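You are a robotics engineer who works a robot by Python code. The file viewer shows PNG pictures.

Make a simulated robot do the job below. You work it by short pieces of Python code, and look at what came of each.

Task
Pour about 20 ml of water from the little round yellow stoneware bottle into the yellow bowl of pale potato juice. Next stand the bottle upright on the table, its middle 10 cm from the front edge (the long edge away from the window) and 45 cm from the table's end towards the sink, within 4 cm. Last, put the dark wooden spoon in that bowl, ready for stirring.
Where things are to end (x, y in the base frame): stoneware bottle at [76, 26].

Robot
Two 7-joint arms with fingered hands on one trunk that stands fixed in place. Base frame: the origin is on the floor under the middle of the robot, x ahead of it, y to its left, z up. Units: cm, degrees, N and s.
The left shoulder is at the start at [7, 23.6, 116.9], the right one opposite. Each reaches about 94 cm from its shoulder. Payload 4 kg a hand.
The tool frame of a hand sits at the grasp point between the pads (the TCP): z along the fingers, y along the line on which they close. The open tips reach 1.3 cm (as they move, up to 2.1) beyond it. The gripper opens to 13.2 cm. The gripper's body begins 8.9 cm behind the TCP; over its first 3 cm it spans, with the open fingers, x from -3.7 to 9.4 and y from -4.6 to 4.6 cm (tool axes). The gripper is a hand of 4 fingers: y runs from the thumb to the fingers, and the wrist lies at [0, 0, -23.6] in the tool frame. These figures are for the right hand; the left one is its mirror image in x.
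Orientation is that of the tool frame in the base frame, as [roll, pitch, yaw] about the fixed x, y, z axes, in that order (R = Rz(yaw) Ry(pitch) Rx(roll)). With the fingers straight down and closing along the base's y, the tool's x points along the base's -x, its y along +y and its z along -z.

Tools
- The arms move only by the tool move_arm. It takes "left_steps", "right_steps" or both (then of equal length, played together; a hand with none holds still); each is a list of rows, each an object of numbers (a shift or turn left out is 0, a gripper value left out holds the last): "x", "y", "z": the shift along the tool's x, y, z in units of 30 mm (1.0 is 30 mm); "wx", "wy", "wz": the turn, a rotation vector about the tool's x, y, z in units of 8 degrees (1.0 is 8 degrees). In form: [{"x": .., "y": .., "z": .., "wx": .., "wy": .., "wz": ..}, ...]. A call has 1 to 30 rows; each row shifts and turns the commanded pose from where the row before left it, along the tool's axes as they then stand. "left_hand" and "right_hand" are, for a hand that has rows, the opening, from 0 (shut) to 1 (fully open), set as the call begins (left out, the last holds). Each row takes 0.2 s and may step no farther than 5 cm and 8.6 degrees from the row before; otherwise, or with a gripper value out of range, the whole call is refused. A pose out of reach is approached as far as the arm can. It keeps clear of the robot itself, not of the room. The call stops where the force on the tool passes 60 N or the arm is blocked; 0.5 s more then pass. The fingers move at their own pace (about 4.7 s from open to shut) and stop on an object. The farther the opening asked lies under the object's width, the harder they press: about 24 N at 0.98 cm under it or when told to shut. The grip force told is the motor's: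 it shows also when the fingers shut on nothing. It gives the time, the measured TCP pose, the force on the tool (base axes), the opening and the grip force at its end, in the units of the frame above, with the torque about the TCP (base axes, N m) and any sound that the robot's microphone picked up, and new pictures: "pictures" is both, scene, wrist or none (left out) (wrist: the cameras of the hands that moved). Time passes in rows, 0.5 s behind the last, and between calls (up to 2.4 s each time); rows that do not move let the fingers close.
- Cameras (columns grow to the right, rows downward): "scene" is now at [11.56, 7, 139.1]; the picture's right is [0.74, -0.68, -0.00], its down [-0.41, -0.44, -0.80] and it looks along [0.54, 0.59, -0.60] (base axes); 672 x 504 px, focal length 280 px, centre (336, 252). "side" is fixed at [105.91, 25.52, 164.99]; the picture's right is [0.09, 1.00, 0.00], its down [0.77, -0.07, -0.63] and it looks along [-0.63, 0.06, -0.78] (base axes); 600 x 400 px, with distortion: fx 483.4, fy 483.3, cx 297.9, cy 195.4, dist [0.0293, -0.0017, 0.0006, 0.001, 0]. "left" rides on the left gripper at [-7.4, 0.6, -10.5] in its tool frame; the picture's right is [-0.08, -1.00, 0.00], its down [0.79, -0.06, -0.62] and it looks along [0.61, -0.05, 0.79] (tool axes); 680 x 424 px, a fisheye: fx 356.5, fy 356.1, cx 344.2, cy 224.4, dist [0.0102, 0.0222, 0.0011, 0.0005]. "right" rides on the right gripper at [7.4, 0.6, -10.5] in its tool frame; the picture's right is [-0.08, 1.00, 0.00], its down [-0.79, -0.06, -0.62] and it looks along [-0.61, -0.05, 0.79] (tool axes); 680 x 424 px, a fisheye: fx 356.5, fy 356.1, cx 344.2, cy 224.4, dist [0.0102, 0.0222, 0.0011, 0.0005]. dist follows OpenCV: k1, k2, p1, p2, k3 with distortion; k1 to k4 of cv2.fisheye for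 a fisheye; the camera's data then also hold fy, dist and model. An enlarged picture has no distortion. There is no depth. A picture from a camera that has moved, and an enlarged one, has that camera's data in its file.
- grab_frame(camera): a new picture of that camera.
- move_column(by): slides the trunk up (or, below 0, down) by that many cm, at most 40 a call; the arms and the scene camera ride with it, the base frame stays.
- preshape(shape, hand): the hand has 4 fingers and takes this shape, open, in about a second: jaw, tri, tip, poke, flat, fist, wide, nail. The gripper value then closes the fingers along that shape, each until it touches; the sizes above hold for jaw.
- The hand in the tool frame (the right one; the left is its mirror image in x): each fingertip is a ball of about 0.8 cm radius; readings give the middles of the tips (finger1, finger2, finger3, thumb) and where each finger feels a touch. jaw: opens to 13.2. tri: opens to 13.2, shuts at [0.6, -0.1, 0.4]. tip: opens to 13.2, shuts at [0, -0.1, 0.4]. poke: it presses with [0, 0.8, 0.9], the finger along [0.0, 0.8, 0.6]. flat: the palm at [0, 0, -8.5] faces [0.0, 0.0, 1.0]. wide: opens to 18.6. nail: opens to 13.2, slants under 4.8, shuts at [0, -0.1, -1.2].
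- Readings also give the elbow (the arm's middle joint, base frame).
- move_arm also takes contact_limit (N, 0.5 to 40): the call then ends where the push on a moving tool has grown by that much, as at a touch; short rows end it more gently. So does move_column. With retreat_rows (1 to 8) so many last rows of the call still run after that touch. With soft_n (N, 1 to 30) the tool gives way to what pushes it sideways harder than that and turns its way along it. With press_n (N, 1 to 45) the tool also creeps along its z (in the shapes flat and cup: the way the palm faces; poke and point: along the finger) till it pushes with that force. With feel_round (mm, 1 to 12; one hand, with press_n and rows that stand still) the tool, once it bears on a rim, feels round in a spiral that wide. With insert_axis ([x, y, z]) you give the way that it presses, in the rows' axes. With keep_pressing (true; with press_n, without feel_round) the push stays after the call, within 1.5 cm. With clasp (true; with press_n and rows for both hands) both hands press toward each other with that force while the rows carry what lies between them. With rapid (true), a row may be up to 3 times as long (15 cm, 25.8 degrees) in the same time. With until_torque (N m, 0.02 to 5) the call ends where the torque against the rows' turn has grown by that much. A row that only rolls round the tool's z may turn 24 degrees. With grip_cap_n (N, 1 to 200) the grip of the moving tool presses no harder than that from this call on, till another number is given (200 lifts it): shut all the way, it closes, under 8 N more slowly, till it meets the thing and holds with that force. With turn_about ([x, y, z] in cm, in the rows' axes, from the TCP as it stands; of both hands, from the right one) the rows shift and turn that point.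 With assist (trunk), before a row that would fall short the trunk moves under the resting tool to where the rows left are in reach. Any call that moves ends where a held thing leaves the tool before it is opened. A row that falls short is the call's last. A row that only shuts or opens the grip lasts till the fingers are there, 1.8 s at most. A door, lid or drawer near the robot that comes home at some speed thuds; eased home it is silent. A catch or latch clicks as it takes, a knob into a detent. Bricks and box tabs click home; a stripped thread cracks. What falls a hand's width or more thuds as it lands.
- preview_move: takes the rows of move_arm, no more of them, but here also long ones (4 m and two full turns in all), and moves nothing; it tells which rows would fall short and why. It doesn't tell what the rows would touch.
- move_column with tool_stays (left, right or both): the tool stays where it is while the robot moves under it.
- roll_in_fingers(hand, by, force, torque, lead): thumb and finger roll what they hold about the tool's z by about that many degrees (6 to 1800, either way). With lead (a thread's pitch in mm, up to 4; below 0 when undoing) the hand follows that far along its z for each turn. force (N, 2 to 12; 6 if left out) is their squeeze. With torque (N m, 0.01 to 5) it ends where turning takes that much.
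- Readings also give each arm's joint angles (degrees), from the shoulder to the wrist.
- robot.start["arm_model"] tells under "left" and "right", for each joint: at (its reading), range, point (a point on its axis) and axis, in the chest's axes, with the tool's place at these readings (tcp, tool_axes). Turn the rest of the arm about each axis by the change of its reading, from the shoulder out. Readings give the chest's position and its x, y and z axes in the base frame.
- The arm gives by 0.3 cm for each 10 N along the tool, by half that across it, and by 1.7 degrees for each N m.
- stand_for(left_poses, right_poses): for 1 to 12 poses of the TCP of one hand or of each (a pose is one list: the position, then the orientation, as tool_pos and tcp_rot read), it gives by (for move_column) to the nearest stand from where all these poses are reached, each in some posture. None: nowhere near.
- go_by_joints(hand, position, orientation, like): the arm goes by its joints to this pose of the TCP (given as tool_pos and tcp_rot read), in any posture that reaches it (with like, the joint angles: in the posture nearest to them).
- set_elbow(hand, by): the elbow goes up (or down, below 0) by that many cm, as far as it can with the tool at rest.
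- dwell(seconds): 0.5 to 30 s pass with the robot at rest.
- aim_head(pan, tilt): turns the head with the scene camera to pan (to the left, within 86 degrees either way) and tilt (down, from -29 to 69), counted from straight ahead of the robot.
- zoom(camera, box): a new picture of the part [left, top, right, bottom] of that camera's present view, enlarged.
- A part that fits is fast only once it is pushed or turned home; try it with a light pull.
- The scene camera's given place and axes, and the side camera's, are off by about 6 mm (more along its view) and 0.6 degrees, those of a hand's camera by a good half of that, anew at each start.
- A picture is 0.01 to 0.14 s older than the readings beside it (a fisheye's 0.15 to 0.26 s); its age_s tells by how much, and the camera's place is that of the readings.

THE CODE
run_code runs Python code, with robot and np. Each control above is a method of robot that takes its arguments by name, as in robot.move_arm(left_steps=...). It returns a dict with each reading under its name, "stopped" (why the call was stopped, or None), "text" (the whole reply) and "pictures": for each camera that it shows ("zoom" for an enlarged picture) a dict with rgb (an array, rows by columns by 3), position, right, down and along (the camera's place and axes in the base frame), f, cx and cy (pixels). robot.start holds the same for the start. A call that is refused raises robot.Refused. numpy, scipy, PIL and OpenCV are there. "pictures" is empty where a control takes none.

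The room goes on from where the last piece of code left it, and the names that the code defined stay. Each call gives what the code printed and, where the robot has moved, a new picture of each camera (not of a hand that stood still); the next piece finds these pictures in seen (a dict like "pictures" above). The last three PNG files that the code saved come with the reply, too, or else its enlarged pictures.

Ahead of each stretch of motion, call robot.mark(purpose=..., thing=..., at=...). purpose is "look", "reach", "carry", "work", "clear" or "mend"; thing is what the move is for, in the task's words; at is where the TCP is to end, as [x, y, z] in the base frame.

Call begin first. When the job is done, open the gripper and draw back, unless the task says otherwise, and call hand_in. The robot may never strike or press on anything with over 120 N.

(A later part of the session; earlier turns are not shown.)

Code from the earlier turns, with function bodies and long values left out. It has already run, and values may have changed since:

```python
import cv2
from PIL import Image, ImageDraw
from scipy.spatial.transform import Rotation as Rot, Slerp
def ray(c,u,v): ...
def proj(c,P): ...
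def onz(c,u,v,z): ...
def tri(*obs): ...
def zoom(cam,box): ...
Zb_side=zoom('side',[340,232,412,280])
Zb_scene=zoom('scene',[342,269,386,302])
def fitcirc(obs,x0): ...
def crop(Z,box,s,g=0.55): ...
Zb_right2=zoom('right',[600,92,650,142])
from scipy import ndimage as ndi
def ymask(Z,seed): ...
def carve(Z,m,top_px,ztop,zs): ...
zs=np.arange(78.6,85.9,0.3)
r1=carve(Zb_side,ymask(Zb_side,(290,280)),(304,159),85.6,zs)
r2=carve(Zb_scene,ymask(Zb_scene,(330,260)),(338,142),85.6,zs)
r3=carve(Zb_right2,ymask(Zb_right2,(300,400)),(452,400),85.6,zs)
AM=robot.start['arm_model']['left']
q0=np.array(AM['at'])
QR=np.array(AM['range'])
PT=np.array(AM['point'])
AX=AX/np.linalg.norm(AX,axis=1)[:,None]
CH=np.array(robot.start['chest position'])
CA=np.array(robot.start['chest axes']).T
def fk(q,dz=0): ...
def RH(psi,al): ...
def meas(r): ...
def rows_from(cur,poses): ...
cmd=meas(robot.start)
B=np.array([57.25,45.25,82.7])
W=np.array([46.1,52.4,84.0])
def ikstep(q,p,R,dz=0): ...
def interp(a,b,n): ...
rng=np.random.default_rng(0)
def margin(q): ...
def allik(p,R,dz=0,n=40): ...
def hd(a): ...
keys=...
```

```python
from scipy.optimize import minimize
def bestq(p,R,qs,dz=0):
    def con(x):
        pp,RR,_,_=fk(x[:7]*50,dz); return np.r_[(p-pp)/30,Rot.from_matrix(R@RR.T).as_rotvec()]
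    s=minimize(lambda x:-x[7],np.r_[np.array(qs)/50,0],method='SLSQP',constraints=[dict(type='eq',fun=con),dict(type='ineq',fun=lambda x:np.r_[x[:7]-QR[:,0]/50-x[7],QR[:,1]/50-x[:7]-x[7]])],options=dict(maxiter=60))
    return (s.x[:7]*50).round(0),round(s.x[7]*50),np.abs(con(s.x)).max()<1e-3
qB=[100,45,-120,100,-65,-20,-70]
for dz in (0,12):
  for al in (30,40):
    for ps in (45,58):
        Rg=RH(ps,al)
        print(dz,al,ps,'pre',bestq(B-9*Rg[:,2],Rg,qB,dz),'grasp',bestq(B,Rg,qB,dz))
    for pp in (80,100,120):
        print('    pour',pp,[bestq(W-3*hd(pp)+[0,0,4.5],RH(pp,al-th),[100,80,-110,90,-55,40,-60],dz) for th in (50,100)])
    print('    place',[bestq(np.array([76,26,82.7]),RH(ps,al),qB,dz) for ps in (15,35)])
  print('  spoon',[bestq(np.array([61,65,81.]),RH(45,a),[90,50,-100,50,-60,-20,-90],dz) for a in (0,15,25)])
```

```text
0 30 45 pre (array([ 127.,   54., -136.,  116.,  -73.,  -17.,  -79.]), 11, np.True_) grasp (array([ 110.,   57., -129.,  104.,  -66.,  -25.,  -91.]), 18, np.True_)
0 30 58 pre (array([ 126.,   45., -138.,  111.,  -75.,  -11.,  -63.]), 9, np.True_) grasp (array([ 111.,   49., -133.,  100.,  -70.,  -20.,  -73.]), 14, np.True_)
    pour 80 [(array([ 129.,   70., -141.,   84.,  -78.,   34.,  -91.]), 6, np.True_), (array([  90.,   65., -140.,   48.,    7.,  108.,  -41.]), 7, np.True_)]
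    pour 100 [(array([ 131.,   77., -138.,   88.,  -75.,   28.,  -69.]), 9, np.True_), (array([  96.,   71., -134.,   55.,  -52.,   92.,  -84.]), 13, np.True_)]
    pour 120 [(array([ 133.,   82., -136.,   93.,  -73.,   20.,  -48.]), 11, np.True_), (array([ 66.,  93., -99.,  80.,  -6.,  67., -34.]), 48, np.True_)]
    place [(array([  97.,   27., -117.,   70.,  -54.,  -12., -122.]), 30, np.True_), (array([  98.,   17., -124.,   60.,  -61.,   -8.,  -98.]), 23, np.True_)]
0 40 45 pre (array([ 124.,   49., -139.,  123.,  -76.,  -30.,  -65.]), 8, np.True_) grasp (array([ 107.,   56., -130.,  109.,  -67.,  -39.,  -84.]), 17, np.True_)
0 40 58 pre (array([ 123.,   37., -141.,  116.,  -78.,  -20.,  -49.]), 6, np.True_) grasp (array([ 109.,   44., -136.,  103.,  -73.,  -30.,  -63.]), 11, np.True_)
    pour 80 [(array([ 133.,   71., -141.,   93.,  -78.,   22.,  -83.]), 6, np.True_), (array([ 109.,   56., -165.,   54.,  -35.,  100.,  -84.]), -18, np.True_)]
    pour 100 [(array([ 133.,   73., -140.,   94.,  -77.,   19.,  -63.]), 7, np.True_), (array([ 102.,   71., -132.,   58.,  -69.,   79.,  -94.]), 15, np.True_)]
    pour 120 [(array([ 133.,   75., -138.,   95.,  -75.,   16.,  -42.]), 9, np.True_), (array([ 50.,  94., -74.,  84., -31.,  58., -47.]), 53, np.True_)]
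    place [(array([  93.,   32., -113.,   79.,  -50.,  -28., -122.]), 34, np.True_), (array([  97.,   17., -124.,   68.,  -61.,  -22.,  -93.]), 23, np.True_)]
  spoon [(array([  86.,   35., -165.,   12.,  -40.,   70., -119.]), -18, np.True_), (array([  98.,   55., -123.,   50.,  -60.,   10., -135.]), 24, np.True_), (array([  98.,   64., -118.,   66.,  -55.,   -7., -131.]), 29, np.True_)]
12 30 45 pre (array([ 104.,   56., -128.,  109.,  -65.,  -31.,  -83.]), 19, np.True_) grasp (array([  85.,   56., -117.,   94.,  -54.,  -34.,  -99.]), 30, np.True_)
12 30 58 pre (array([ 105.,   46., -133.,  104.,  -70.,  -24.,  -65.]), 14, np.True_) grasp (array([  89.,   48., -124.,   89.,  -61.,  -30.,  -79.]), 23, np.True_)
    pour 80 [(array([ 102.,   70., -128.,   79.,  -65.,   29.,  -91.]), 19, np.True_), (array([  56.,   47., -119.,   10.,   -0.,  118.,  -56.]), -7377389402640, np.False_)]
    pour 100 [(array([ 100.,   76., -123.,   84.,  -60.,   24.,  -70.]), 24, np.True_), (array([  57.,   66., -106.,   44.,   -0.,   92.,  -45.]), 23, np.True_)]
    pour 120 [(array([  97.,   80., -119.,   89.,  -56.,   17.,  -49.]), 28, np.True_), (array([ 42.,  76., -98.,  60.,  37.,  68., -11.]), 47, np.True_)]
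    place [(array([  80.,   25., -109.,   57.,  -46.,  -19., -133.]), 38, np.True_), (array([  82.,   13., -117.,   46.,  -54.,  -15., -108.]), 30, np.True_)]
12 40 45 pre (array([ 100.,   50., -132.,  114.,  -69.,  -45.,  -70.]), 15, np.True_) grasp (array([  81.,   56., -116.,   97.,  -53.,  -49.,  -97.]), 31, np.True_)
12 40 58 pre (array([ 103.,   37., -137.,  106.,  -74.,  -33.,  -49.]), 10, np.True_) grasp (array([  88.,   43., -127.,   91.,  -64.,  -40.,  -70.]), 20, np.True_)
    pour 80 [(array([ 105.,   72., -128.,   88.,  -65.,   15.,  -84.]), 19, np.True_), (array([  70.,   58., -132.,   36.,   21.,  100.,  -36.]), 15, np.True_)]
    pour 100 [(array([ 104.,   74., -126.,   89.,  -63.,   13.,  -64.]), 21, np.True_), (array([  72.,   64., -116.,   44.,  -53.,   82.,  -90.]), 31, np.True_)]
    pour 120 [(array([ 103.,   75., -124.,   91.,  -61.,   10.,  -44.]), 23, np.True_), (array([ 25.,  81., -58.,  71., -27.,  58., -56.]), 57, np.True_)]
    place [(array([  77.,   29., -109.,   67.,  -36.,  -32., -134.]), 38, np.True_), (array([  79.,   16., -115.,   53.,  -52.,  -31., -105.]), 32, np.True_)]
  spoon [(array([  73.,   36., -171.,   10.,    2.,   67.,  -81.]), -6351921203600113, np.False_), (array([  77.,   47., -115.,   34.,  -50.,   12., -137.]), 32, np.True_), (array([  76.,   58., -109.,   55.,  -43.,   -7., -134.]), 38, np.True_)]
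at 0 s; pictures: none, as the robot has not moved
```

```python
Rg=RH(47,38)
for dz in (0,9):
    pre=B-8*Rg[:,2]+[0,0,2]
    qp,m,_=bestq(pre,Rg,qB,dz);print(dz,pre,qp,m)
    for t in np.linspace(0,1,9):
        p,R,pts,_=fk(q0+(qp-q0)*t,dz);print('  ',p.round(0),R[:,2].round(2),pts[3].round(0))
for al,ps in ((38,47),(33,45)):
    Rg=RH(ps,al);pp=115;P=W-3*hd(pp)+[0,0,4.5]
    seq=[(B-8*Rg[:,2]+[0,0,2],Rg),(B,Rg),(B+[0,0,6],Rg),(P,RH(pp,-5)),(P,RH(pp,-25)),(P,RH(pp,-45)),(P,RH(pp,-65)),(P,RH(pp,0)),(np.array([60,40,89.]),RH(55,al)),(np.array([76,26,87.]),RH(20,al)),(np.array([76,26,82.7]),RH(20,al))]
    print(robot.preview_move(left_steps=rows_from(cmd,seq))['text'])
    print(robot.stand_for(left_poses=[[*map(float,p),*map(float,Rot.from_matrix(R).as_euler('xyz',degrees=True))] for p,R in seq])['text'])
```

```text
0 [53.89 41.65 91.  ] [ 127.   49. -139.  121.  -76.  -25.  -67.] 8
   [ 37.  47. 107.] [ 0.  0. -1.] [  7.  43. 146.]
   [ 34.  52. 103.] [ 0.14 -0.09 -0.99] [  1.  49. 140.]
   [34. 53. 96.] [ 0.2  -0.18 -0.96] [ -1.  54. 132.]
   [35. 49. 89.] [ 0.21 -0.27 -0.94] [  1.  57. 124.]
   [38. 43. 84.] [ 0.17 -0.3  -0.94] [  6.  58. 118.]
   [41. 37. 81.] [ 0.14 -0.24 -0.96] [ 13.  58. 116.]
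   [45. 35. 81.] [ 0.15 -0.08 -0.99] [ 20.  56. 117.]
   [49. 36. 84.] [ 0.26  0.17 -0.95] [ 25.  53. 122.]
   [54. 41. 91.] [ 0.42  0.45 -0.79] [ 28.  48. 130.]
9 [53.89 41.65 91.  ] [ 110.   50. -135.  115.  -72.  -36.  -69.] 12
   [ 37.  47. 116.] [ 0.  0. -1.] [  7.  43. 155.]
   [ 35.  53. 111.] [ 0.13 -0.06 -0.99] [  2.  49. 149.]
   [ 34.  55. 104.] [ 0.18 -0.12 -0.97] [  0.  54. 141.]
   [35. 52. 96.] [ 0.18 -0.18 -0.97] [  1.  57. 134.]
   [37. 47. 89.] [ 0.14 -0.19 -0.97] [  6.  58. 128.]
   [40. 42. 85.] [ 0.11 -0.13 -0.99] [ 12.  58. 124.]
   [43. 39. 84.] [ 0.13  0.02 -0.99] [ 19.  56. 124.]
   [48. 39. 85.] [ 0.23  0.23 -0.95] [ 26.  53. 127.]
   [54. 42. 91.] [ 0.41  0.46 -0.79] [ 30.  49. 132.]
left hand would fall short: row 10, 11 (row 10: joint 1, 2 at its end (1 is at the shoulder); short by 13.0 cm and 21.0 degrees; another posture of the arm reaches the last pose; with assist the robot looks for a place from which the rows are in reach)
left fingertips at the last pose, as now bent (base frame): [[75.4, 33.6, 83.9], [73.7, 33.0, 82.5], [72.0, 32.4, 81.1], [78.8, 18.9, 82.6]]
by: -10.0
left hand would fall short: row 10, 11 (row 10: joint 1, 2 at its end (1 is at the shoulder); short by 11.8 cm and 19.0 degrees; another posture of the arm reaches the last pose; with assist the robot looks for a place from which the rows are in reach)
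left fingertips at the last pose, as now bent (base frame): [[75.5, 33.6, 83.8], [73.7, 33.0, 82.5], [71.9, 32.3, 81.2], [78.8, 18.9, 82.6]]
by: -10.0
at 0 s; pictures: scene, side
```

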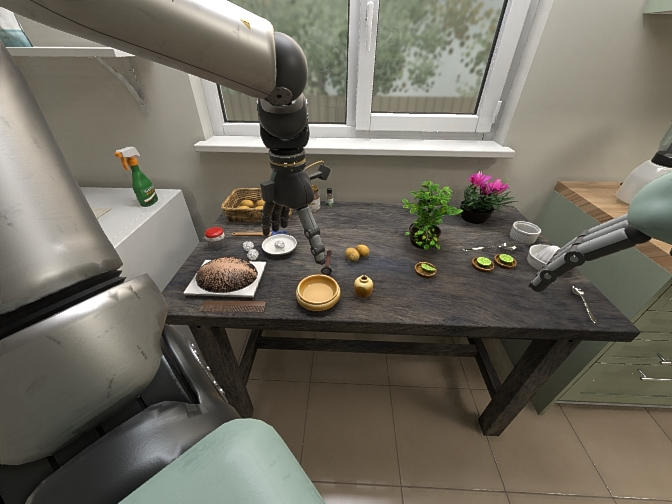

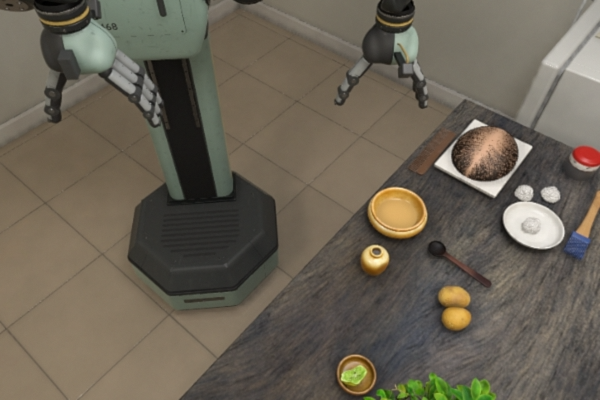

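```python
def swivel(q,dz=0,sgn=1,n=60):
    p,R,_,_=fk(q,dz);q=q.copy();last=None;out=[]
    for i in range(n):
        pp,RR,pts,axs=fk(q,dz)
        e=np.r_[(p-pp)/30,Rot.from_matrix(R@RR.T).as_rotvec()]
        J=np.vstack([np.cross(axs,pp-pts).T/30,axs.T])
        nv=np.linalg.svd(J)[2][-1]
        if last is None: nv=nv*np.sign(nv[0])*sgn
        elif nv@last<0: nv=-nv
        last=nv;out.append((q.copy(),pts[3]))
        q=q+np.degrees(np.linalg.pinv(J)@e)+nv*5
    return out
for q,e in swivel(q0)[::4]: print(q.round(0),e.round(0),round(margin(q)))
```

```text
[   5.  147.  -13.  118.  -52.   46. -145.] [  7.  43. 146.] 0
[   6.  137.   -5.  117.  -67.   42. -149.] [  7.  47. 142.] 10
[   6.  127.    4.  115.  -81.   38. -152.] [  8.  51. 138.] 3
[   2.  118.   15.  114.  -93.   33. -154.] [  9.  54. 134.] -9
[  -5.  111.   28.  112. -103.   28. -155.] [ 11.  55. 130.] -19
[ -15.  107.   43.  111. -110.   25. -154.] [ 12.  56. 128.] -26
[ -27.  104.   58.  111. -114.   22. -154.] [ 13.  57. 126.] -30
[ -40.  103.   73.  110. -118.   20. -154.] [ 14.  57. 125.] -34
[ -52.  102.   88.  110. -121.   18. -153.] [ 15.  57. 123.] -37
[ -65.  103.  103.  109. -124.   17. -153.] [ 16.  57. 122.] -40
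[ -77.  104.  118.  108. -128.   15. -152.] [ 17.  57. 121.] -44
[ -89.  106.  133.  108. -132.   12. -151.] [ 19.  56. 119.] -48
[-100.  110.  148.  107. -138.    9. -149.] [ 21.  56. 117.] -54
[-107.  117.  162.  106. -147.    6. -146.] [ 23.  54. 115.] -63
[-111.  126.  174.  105. -157.    1. -141.] [ 27.  52. 112.] -73
at 0 s; pictures: none, as the robot has not moved
```

```python
Rg=RH(47,38)
def jpath(qa,qb,dz=0,n=13): return np.array([fk(qa+(qb-qa)*t,dz)[0] for t in np.linspace(0,1,n)])
def cost(q,dz):
    P=jpath(q0,q,dz,9);R=fk(q,dz)[1];pre=B-7*Rg[:,2]+[0,0,2]
    L=np.linalg.norm(np.diff(P,axis=0),axis=1).sum()
    ang=np.degrees(Rot.from_matrix(R@Rg.T).magnitude())
    dip=min(P[0,2],P[-1,2])-P[:,2].min()
    return L+1.2*np.linalg.norm(P[-1]-pre)+0.12*ang+4*max(0,dip-3)+4*max(0,94-P[:,2].min())+2*max(0,8-margin(q))+2*max(0,q[1]-72)+2*max(0,60-q[0])
for dz in (0,9):
    s=minimize(cost,np.array([120,60,-125,115,-70,-10,-90.]),args=(dz,),method='Nelder-Mead',options=dict(maxfev=1500))
    print(dz,s.x.round(0),s.fun,margin(s.x))
    for t in np.linspace(0,1,9):
        p,R,pts,_=fk(q0+(s.x-q0)*t,dz);print('  ',p.round(0),R[:,2].round(2),R[:,1].round(2),pts[3].round(0))
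```

```text
0 [ 60.  72. -44. 114. -76. -16. -21.] 57.49343147874656 8.00000000101167
   [ 37.  47. 107.] [ 0.  0. -1.] [-0.  1.  0.] [  7.  43. 146.]
   [ 38.  50. 105.] [ 0.13 -0.03 -0.99] [-0.34  0.94 -0.07] [  5.  48. 142.]
   [ 40.  51. 103.] [ 0.23 -0.05 -0.97] [-0.61  0.77 -0.19] [  3.  52. 137.]
   [ 41.  52. 101.] [ 0.31 -0.08 -0.95] [-0.79  0.53 -0.3 ] [  3.  55. 132.]
   [44. 51. 98.] [ 0.38 -0.09 -0.92] [-0.88  0.26 -0.39] [  4.  57. 127.]
   [47. 49. 96.] [ 0.43 -0.11 -0.9 ] [-0.9  -0.01 -0.43] [  6.  58. 122.]
   [51. 46. 95.] [ 0.48 -0.12 -0.87] [-0.86 -0.25 -0.44] [ 10.  58. 118.]
   [55. 42. 95.] [ 0.52 -0.13 -0.84] [-0.79 -0.45 -0.42] [ 14.  58. 114.]
   [59. 37. 96.] [ 0.58 -0.12 -0.81] [-0.69 -0.61 -0.4 ] [ 19.  56. 112.]
9 [  91.   72.  -92.   95.  -76.    7. -123.] 51.87339296418069 8.000088808337779
   [ 37.  47. 116.] [ 0.  0. -1.] [-0.  1.  0.] [  7.  43. 155.]
   [ 37.  52. 115.] [ 0.14 -0.07 -0.99] [-0.22  0.97 -0.1 ] [  3.  48. 150.]
   [ 36.  55. 111.] [ 0.23 -0.14 -0.96] [-0.38  0.9  -0.22] [  0.  52. 145.]
   [ 37.  56. 107.] [ 0.28 -0.21 -0.94] [-0.49  0.81 -0.33] [ -0.  55. 139.]
   [ 39.  55. 102.] [ 0.29 -0.28 -0.92] [-0.55  0.74 -0.39] [  1.  57. 133.]
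   [42. 52. 98.] [ 0.27 -0.32 -0.91] [-0.58  0.7  -0.42] [  5.  58. 129.]
   [46. 48. 95.] [ 0.23 -0.33 -0.91] [-0.58  0.71 -0.4 ] [ 10.  58. 126.]
   [49. 45. 94.] [ 0.19 -0.29 -0.94] [-0.57  0.75 -0.35] [ 15.  57. 125.]
   [53. 42. 95.] [ 0.16 -0.19 -0.97] [-0.53  0.81 -0.25] [ 21.  56. 126.]
at 0 s; pictures: none, as the robot has not moved
```

```python
def cost2(q,dz):
    P=jpath(q0,q,dz,9);R=fk(q,dz)[1];pre=B-7*Rg[:,2]+[0,0,2]
    L=np.linalg.norm(np.diff(P,axis=0),axis=1).sum()
    ang=np.degrees(Rot.from_matrix(R@Rg.T).magnitude())
    dip=min(P[0,2],P[-1,2])-P[:,2].min()
    return L+1.2*np.linalg.norm(P[-1]-pre)+0.4*ang+4*max(0,dip-2)+4*max(0,95-P[:,2].min())+2*max(0,10-margin(q))+2*max(0,q[1]-68)+2*max(0,90-q[0])
s=minimize(cost2,np.array([105,62,-112,105,-72,-10,-95.]),args=(10,),method='Nelder-Mead',options=dict(maxfev=2500))
qT=s.x;print(qT.round(0),s.fun,margin(qT))
for t in np.linspace(0,1,9):
    p,R,pts,_=fk(q0+(qT-q0)*t,10);print('  ',p.round(0),R[:,2].round(2),R[:,1].round(2),pts[3].round(0))
for al in (30,38):
  for ps in (-40,-20,0):
    Rg_=RH(47,al)
    seq=[(B-8*Rg_[:,2]+[0,0,2],Rg_),(B,Rg_),(np.array([76,26,87.]),RH(ps,al)),(np.array([76,26,82.7]),RH(ps,al))]
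    print(al,ps,robot.preview_move(left_steps=rows_from(cmd,seq))['text'][:150])
```

```text
[ 96.  68. -98. 106. -74. -12. -99.] 63.53899525802332 10.000000000439428
   [ 37.  47. 117.] [ 0.  0. -1.] [-0.  1.  0.] [  7.  43. 156.]
   [ 36.  52. 115.] [ 0.14 -0.05 -0.99] [-0.26  0.96 -0.09] [  3.  48. 151.]
   [ 36.  55. 111.] [ 0.23 -0.1  -0.97] [-0.45  0.87 -0.2 ] [  0.  52. 145.]
   [ 37.  55. 106.] [ 0.28 -0.15 -0.95] [-0.58  0.76 -0.3 ] [ -0.  55. 139.]
   [ 40.  53. 101.] [ 0.3  -0.19 -0.94] [-0.65  0.67 -0.35] [  2.  57. 133.]
   [43. 50. 97.] [ 0.29 -0.21 -0.94] [-0.69  0.63 -0.35] [  6.  58. 129.]
   [47. 46. 95.] [ 0.27 -0.18 -0.95] [-0.7   0.64 -0.32] [ 11.  58. 126.]
   [52. 42. 95.] [ 0.28 -0.09 -0.96] [-0.69  0.67 -0.27] [ 17.  57. 126.]
   [56. 40. 97.] [ 0.33  0.05 -0.94] [-0.67  0.72 -0.19] [ 23.  55. 128.]
30 -40 left hand would fall short: row 3, 4 (row 3: joint 1, 2 at its end (1 is at the shoulder); short by 2.0 cm and 6.0 degrees; another posture of the arm
30 -20 left hand would fall short: row 3, 4 (row 3: joint 1, 2 at its end (1 is at the shoulder); short by 2.2 cm and 5.0 degrees; another posture of the arm
30 0 left hand would fall short: row 3, 4 (row 3: joint 1, 2 at its end (1 is at the shoulder); short by 5.5 cm and 9.0 degrees; another posture of the arm
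38 -40 left hand would fall short: row 4 (row 4: joint 1, 2 at its end (1 is at the shoulder); short by 4.3 cm and 0.0 degrees; another posture of the arm re
38 -20 left hand would fall short: row 4 (row 4: joint 1, 2 at its end (1 is at the shoulder); short by 3.4 cm and 0.0 degrees; another posture of the arm re
38 0 left hand would fall short: row 3, 4 (row 3: joint 1, 2 at its end (1 is at the shoulder); short by 3.1 cm and 5.0 degrees; another posture of the arm
at 0 s; pictures: scene, side
```

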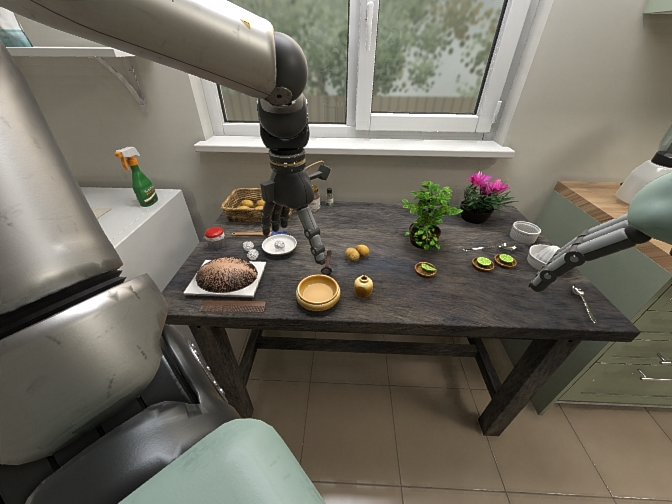

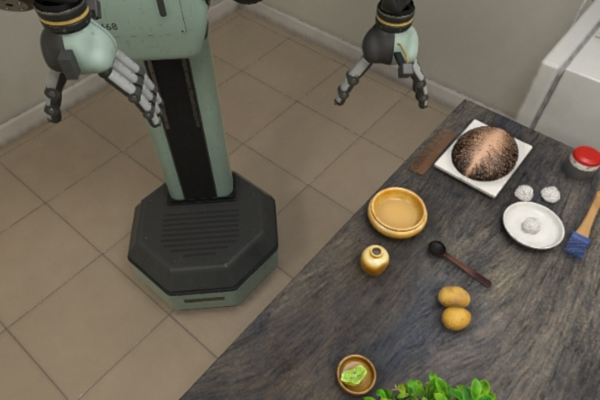

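```python
pT,RT,_,_=fk(qT,10)
robot.mark(purpose='reach',thing='little round yellow stoneware bottle',at=[57.2,45.2,83.0])
r=robot.move_column(by=10);print(r['stopped'],r['left_tool_pos'],r['chest position'])
try:
    r=robot.go_by_joints(hand='left',position=[float(v) for v in pT],orientation=[float(v) for v in Rot.from_matrix(RT).as_euler('xyz',degrees=True)],like=[float(v) for v in qT])
    print(r['text'])
except robot.Refused as e: print('refused',e)
print(pT,Rot.from_matrix(RT).as_euler('xyz',degrees=True))
```

```text
None [37.63, 47.0, 116.83] [0.47, 0.22, 126.94]
time: 6.3
left_tool_pos: [56.05, 40.26, 96.97]
left_tcp_rot: [-168.6, 15.4, -133.9]
left_ft_force: [0.9, -0.1, -0.6]
left_wrist_torque: [-0.01, 0.0, -0.01]
left_grip_width: 13.19
left_finger_force: 0.1
left_shape: jaw
left_fingertips: [[-2.37, 7.42, 0.56], [-0.03, 7.33, 0.49], [2.28, 7.42, 0.44], [0.05, -7.71, 0.42]]
left_joint angles: [93.5, 68.5, -94.1, 106.8, -75.7, -13.1, -98.5]
left_elbow: [22.32, 54.67, 128.07]
right_tool_pos: [48.59, 1.7, 126.3]
right_tcp_rot: [-179.8, -0.2, -179.8]
right_ft_force: [0.1, -0.2, -0.3]
right_wrist_torque: [0.0, -0.01, -0.02]
right_grip_width: 13.2
right_finger_force: 0.0
right_shape: jaw
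right_fingertips: [[2.35, 7.4, 0.47], [-0.03, 7.4, 0.48], [-2.38, 7.39, 0.54], [0.03, -7.51, 0.45]]
right_joint angles: [142.4, 1.7, -111.1, 80.5, -83.6, 54.4, 71.7]
right_elbow: [29.15, -21.55, 153.79]
trunk travel left (down, up): [-74.8, 19.2]
chest position: [0.37, 0.21, 126.98]
chest axes: [[1.0, 0.0, -0.0033], [0.0, 1.0, -0.0018], [0.0033, 0.0018, 1.0]]
head pan, tilt: [47.5, 36.7]
[56.07 40.29 97.  ] [-168.53   15.51 -133.92]
at 6 s; pictures: scene, right, left, side
```

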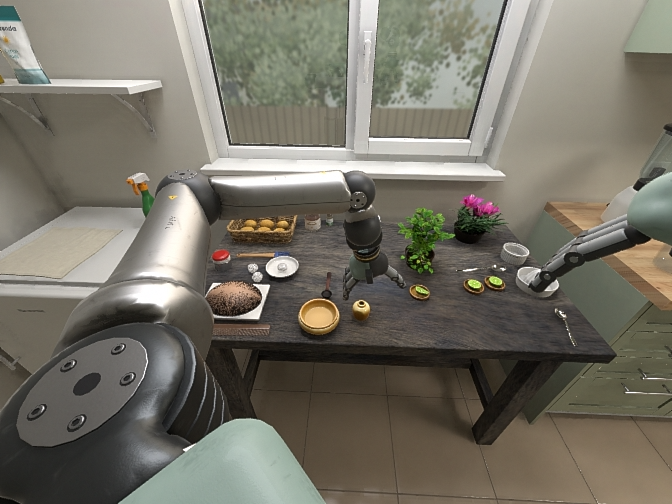

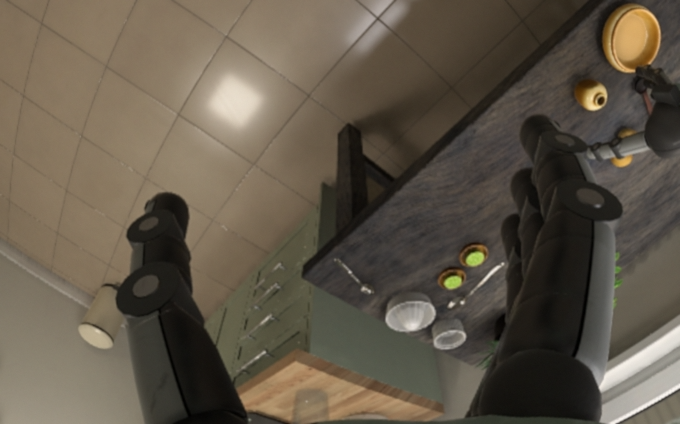

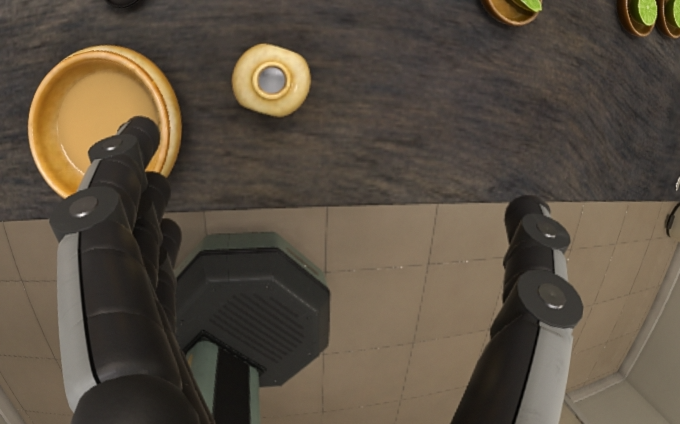

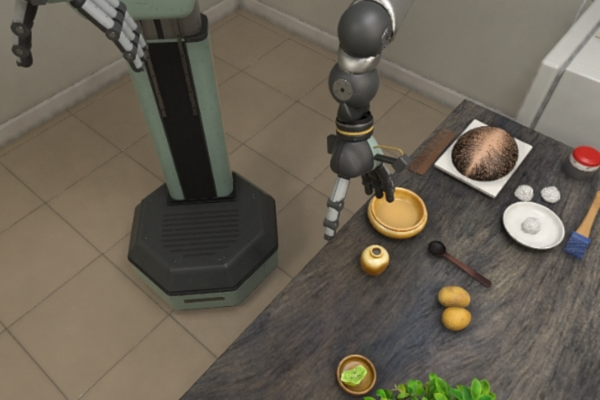

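```python
S1=dict(seen);cmd=(pT,RT)
L1b=zoom('left',[215,25,330,135]);L1w=zoom('left',[15,35,200,215])
print('mouth',tri((S1['left'],271.5,80),(Zb_side,304,159),(Zb_scene,338,142)),onz(S1['left'],271.5,80,85.6),S1['left']['position'])
def ortho(c,ctr,z,half,n=600,grid=1):
    # picture: right = table's right (azimuth -45), up = azimuth 45
    a=np.linspace(-half,half,n);U,V=np.meshgrid(a,-a)
    P=np.array([ctr[0],ctr[1],z])+U.reshape(-1,1)*hd(-45)+V.reshape(-1,1)*hd(45)
    uv=proj(c,P).astype(np.float32).reshape(n,n,2)
    im=cv2.remap(np.ascontiguousarray(c['rgb']),uv[...,0],uv[...,1],cv2.INTER_CUBIC)
    for gx in np.arange(-int(half),int(half)+1,grid):
        for gy in np.arange(-int(half),int(half)+1,grid):
            cv2.circle(im,(int(round((gx+half)/2/half*(n-1))),int(round((gy+half)/2/half*(n-1)))),3 if gx==0 and gy==0 else 1,(0,255,255),-1)
    return im
Image.fromarray(L1b['rgb']).save('a.png')
Image.fromarray(ortho(L1b,B,82.7,4.5)).save('b.png')
Image.fromarray(ortho(L1w,W,84,7.5)).save('c.png')
```

```text
mouth (array([57.34, 45.27, 85.64]), [0.2, 0.2, 0.15]) [57.54 45.29 85.6 ] [ 57.27  45.43 108.58]
at 6 s; pictures: a.png, b.png, c.png
```

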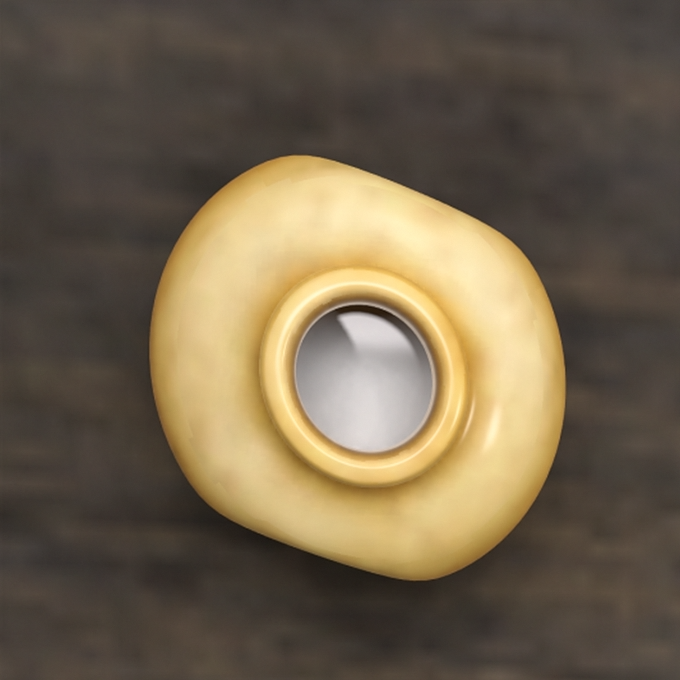

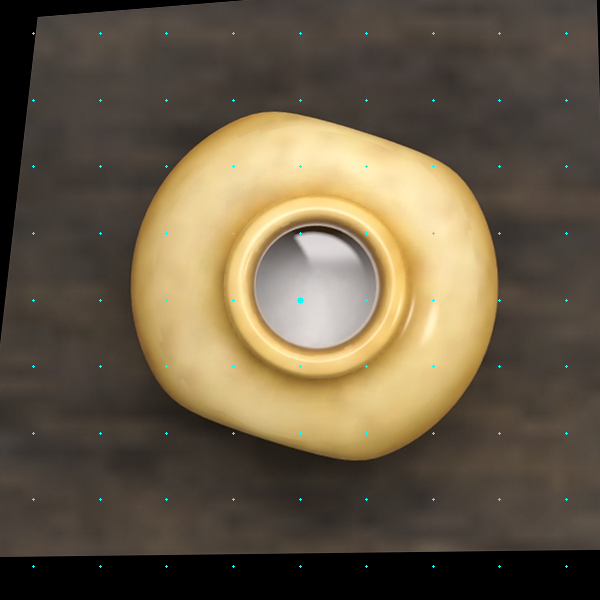

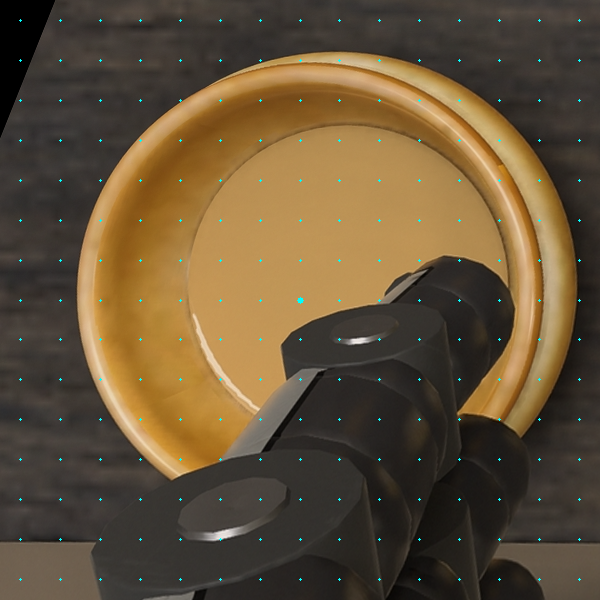

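```python
B=np.array([57.4,45.28,82.7]);W=np.array([46.25,52.4,84.0])
for ps,pp in ((45,100),(45,115),(118,118)):
    al=38;Rg=RH(ps,al);P=W-3*hd(pp)+[0,0,4.5]
    seq=[(B-6*Rg[:,2]+[0,0,1],Rg),(B,Rg),(B+[0,0,6],Rg),(P,RH(pp,-5)),(P,RH(pp,-25)),(P,RH(pp,-45)),(P,RH(pp,-65)),(P,RH(pp,0)),(np.array([60,40,89.]),RH(55,al)),(np.array([76,26,87.]),RH(25,al)),(np.array([76,26,82.7]),RH(25,al))]
    print(ps,pp,robot.preview_move(left_steps=rows_from(cmd,seq))['text'])
    print(bestq(*seq[0],qB,10),bestq(*seq[1],qB,10))
```

```text
45 100 every row is in reach
left fingertips at the last pose, as now bent (base frame): [[74.8, 33.6, 83.7], [73.2, 32.8, 82.3], [71.5, 32.1, 80.9], [79.4, 19.2, 82.4]]
(array([ 101.,   53., -129.,  111.,  -66.,  -41.,  -78.]), 18, np.True_) (array([  86.,   56., -119.,   99.,  -56.,  -45.,  -95.]), 28, np.True_)
45 115 every row is in reach
left fingertips at the last pose, as now bent (base frame): [[74.8, 33.6, 83.7], [73.1, 32.8, 82.3], [71.5, 32.1, 80.9], [79.4, 19.2, 82.4]]
(array([ 101.,   53., -129.,  111.,  -66.,  -41.,  -78.]), 18, np.True_) (array([  86.,   56., -119.,   99.,  -56.,  -45.,  -95.]), 28, np.True_)
118 118 every row is in reach
left fingertips at the last pose, as now bent (base frame): [[74.8, 33.6, 83.7], [73.2, 32.8, 82.3], [71.5, 32.1, 80.9], [79.4, 19.2, 82.4]]
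(array([  90.,    8., -149.,   37.,  -86.,   25.,  -38.]), -2, np.True_) (array([  83.,   11., -145.,   34.,  -82.,   19.,  -38.]), 2, np.True_)
at 6 s; pictures: scene, side
```

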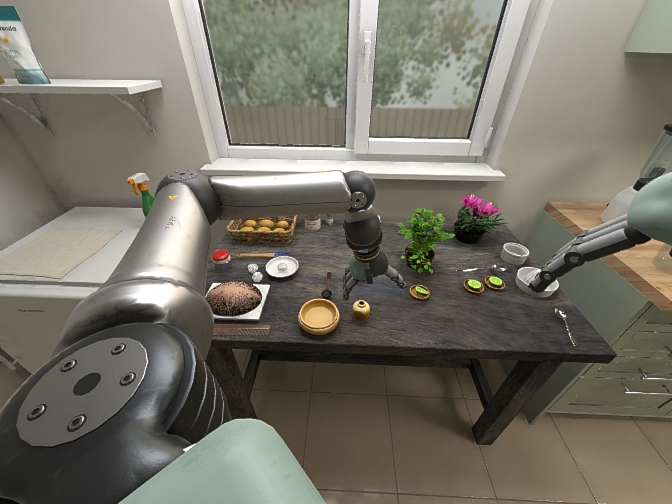

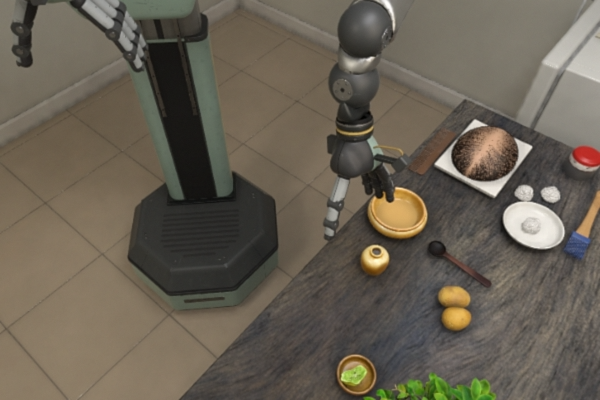

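```python
from scipy.interpolate import PchipInterpolator
def ease(n):
    t=np.arange(1,n+1)/n; return 0.25*t+0.75*(3*t**2-2*t**3)
def line(a,b,n):
    s=Slerp([0,1],Rot.from_matrix([a[1],b[1]]))
    return [(a[0]+(b[0]-a[0])*t,s(min(t,1)).as_matrix()) for t in ease(n)]
def show(r):
    p,R=meas(r)
    print('t',r['time'],'stopped',r['stopped'],'pos',p,'err',p-cmd[0],np.degrees(Rot.from_matrix(R@cmd[1].T).as_rotvec()))
    for l in r['text'].split('\n'):
        if not l.startswith(('right_','chest','head','trunk','time','left_tool_pos','left_shape')): print('  ',l)
def go(poses,**kw):
    global cmd
    r=robot.move_arm(left_steps=rows_from(cmd,poses),**kw)
    cmd=(np.array(poses[-1][0],float),poses[-1][1]);show(r)
    if r['stopped']: cmd=meas(r)
    return r
AL=38;Rg=RH(45,AL)
robot.mark(purpose='reach',thing='little round yellow stoneware bottle',at=[57.0,44.8,83.5])
r=go(line(cmd,(B-7*Rg[:,2],Rg),11),left_hand=7.4/13.2)
```

```text
t 8.9 stopped None pos [54.29 42.23 88.37] err [-0.06 -0.    0.15] [ 0.07 -0.07 -0.3 ]
   left_tcp_rot: [180.0, 38.1, -135.3]
   left_ft_force: [-0.4, -0.1, 0.1]
   left_wrist_torque: [0.0, -0.02, 0.01]
   left_grip_width: 7.33
   left_finger_force: 0.1
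   left_fingertips: [[-2.28, 4.42, 0.54], [0.07, 4.4, 0.47], [2.3, 4.42, 0.37], [0.02, -4.65, 0.34]]
   left_joint angles: [83.0, 59.2, -104.1, 111.1, -77.6, -48.6, -81.8]
   left_elbow: [27.34, 52.02, 123.81]
   left joints allow a turn about the tool's z of: [90.0, -250.0]
at 9 s; pictures: scene, left, side
```

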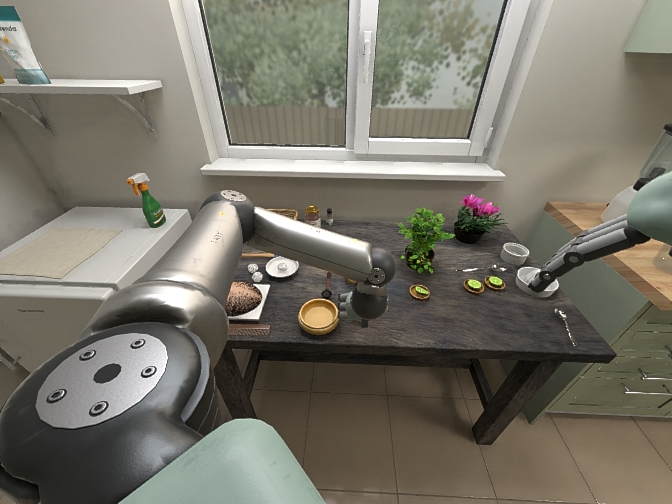

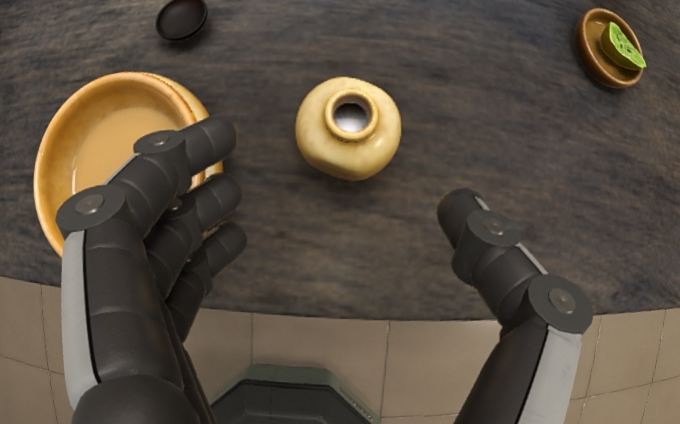

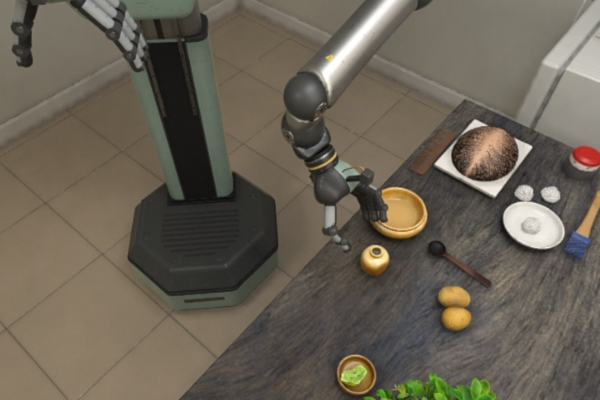

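```python
S2=dict(seen);r2=r
p,R=meas(r)
def tips(r):
    p,R=meas(r);return np.array(r['left_fingertips'])@R.T+p
def overlay(c,pts,rad=0.8,name=None,gam=0.6):
    im=((c['rgb']/255.)**gam*255).astype(np.uint8).copy()
    for P in np.atleast_2d(pts):
        d=P-np.array(c['position']);d/=np.linalg.norm(d);a=np.cross(d,[0.1,0.2,1]);a/=np.linalg.norm(a);b=np.cross(d,a)
        t=np.linspace(0,2*np.pi,40)[:,None]
        for u,v in proj(c,P+rad*(np.cos(t)*a+np.sin(t)*b)): cv2.circle(im,(int(round(u)),int(round(v))),1,(0,255,0),-1)
    if name: Image.fromarray(im).save(name)
    return im
overlay(S2['left'],tips(r),name='a.png')
Zk=zoom('side',[310,185,430,280]);overlay(Zk,tips(r),name='b.png')
for uv in ((160,141),(89,206),(497,230),(560,301)):
    o,d=ray(S2['left'],*uv);o=R.T@(o-p);d=R.T@d;x=-3.3 if uv[0]<300 else -1.05
    print(o+d*(x-o[0])/d[0])
L2b=zoom('left',[290,70,410,190]);Image.fromarray(ortho(L2b,B,85.6,3.0)).save('c.png')
print(tri((S1['left'],271.5,80),(S2['left'],351,114.5)),onz(S2['left'],351,114.5,85.6))
```

```text
[-3.3   5.45 -1.92]
[-3.3   5.79 -5.09]
[-1.05 -4.76 -2.09]
[-1.05 -5.75 -5.06]
(array([57.56, 45.28, 85.3 ]), [0.01, 0.01]) [57.49 45.21 85.6 ]
at 9 s; pictures: a.png, b.png, c.png
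```

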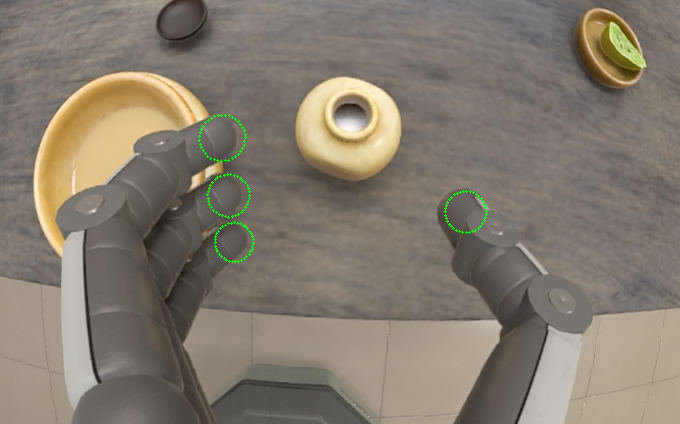

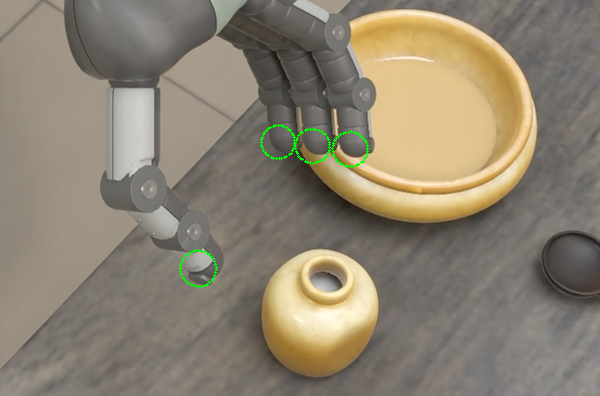

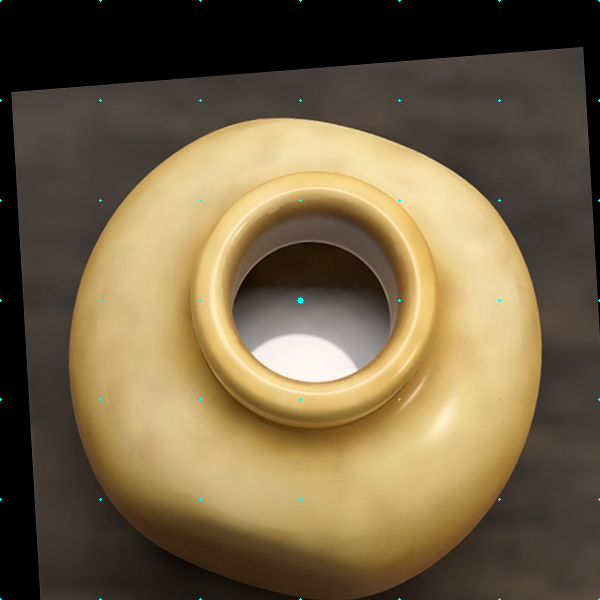

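```python
B=np.array([57.55,45.1,82.7])
G=B-0.45*Rg[:,2]+0.05*Rg[:,1]
robot.mark(purpose='reach',thing='little round yellow stoneware bottle',at=[float(v) for v in G])
r=go(line(cmd,(G,Rg),9),left_hand=6.9/13.2,contact_limit=4)
overlay(zoom('side',[330,200,430,280]),tips(r),name='b.png')
```

```text
t 12.0 stopped None pos [57.28 44.92 82.99] err [-0.04 -0.02 -0.06] [ 0.06  0.06 -0.24]
   left_tcp_rot: [179.9, 38.0, -135.3]
   left_ft_force: [0.8, 0.1, -0.8]
   left_wrist_torque: [0.01, -0.01, 0.02]
   left_grip_width: 6.96
   left_finger_force: 0.1
   left_fingertips: [[-2.25, 4.29, 0.58], [-0.07, 4.36, 0.65], [2.23, 4.31, 0.64], [0.03, -4.33, 0.34]]
   left_joint angles: [79.3, 58.3, -107.8, 100.0, -59.8, -48.1, -97.3]
   left_elbow: [27.34, 51.62, 122.16]
   left joints allow a turn about the tool's z of: [90.0, -360.0]
at 12 s; pictures: scene, left, side, b.png
```

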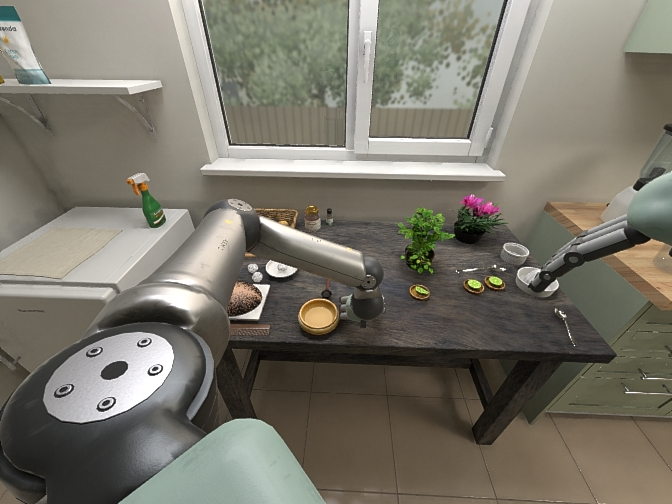

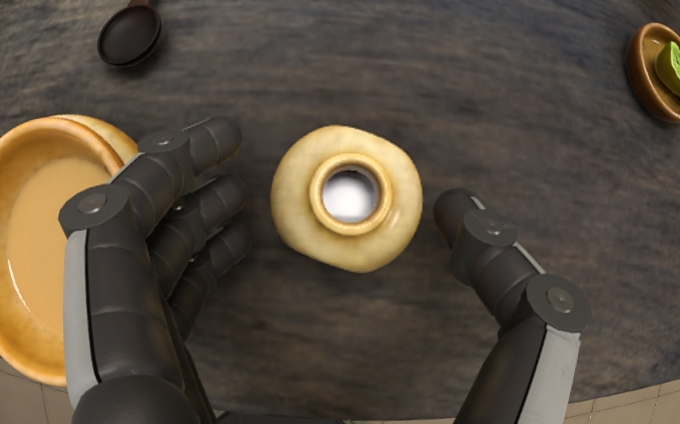

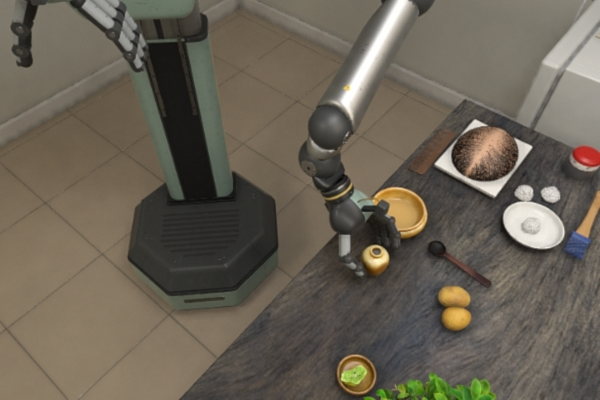

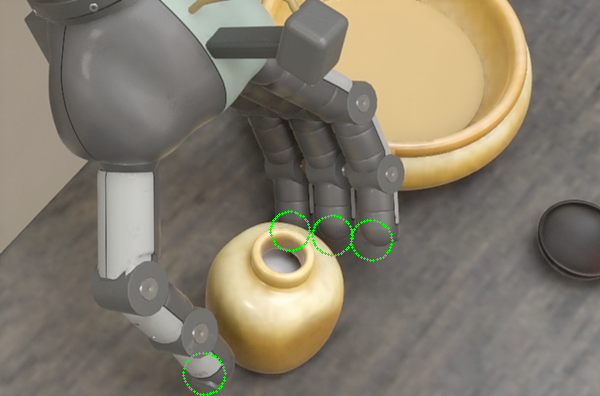

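```python
S3=dict(seen)
L3b=zoom('left',[262,115,432,285])
print(tri((S1['left'],271.5,80),(S2['left'],351,114.5),(S3['left'],350.5,194)))
G=G-0.27*Rg[:,1]
r=go([(G,Rg)]*8,left_hand=0.0,grip_cap_n=12)
L4b=zoom('left',[262,115,432,285])
Image.fromarray(np.hstack([L3b['rgb'],L4b['rgb']])).save('a.png')
overlay(zoom('side',[330,215,420,285]),tips(r),name='b.png')
```

```text
(array([57.53, 45.26, 85.36]), [0.04, 0.02, 0.05])
t 14.0 stopped None pos [57.61 44.69 83.09] err [ 0.1  -0.06  0.04] [ 0.2  -0.09 -0.24]
   left_tcp_rot: [179.9, 38.2, -135.3]
   left_ft_force: [-0.3, -0.3, -0.5]
   left_mean force: [-0.09, 0.05, -0.08]
   left_wrist_torque: [0.0, 0.01, -0.01]
   left_grip_width: 4.26
   left_finger_force: 12.1
   left_fingertips: [[-2.2, 2.51, 0.44], [0.0, 3.38, 0.43], [2.32, 2.53, 0.46], [-0.04, -3.25, 0.38]]
   left_touch: [[-1.91, 2.06, 0.63], [-0.05, 2.67, 0.51], [1.98, 1.98, 0.54], [-0.14, -2.62, 0.29]]
   left_joint angles: [79.2, 57.9, -107.6, 99.7, -60.0, -48.1, -97.0]
   left_elbow: [27.55, 51.29, 122.21]
   left joints allow a turn about the tool's z of: [90.0, -360.0]
at 14 s; pictures: scene, left, side, a.png, b.png
```

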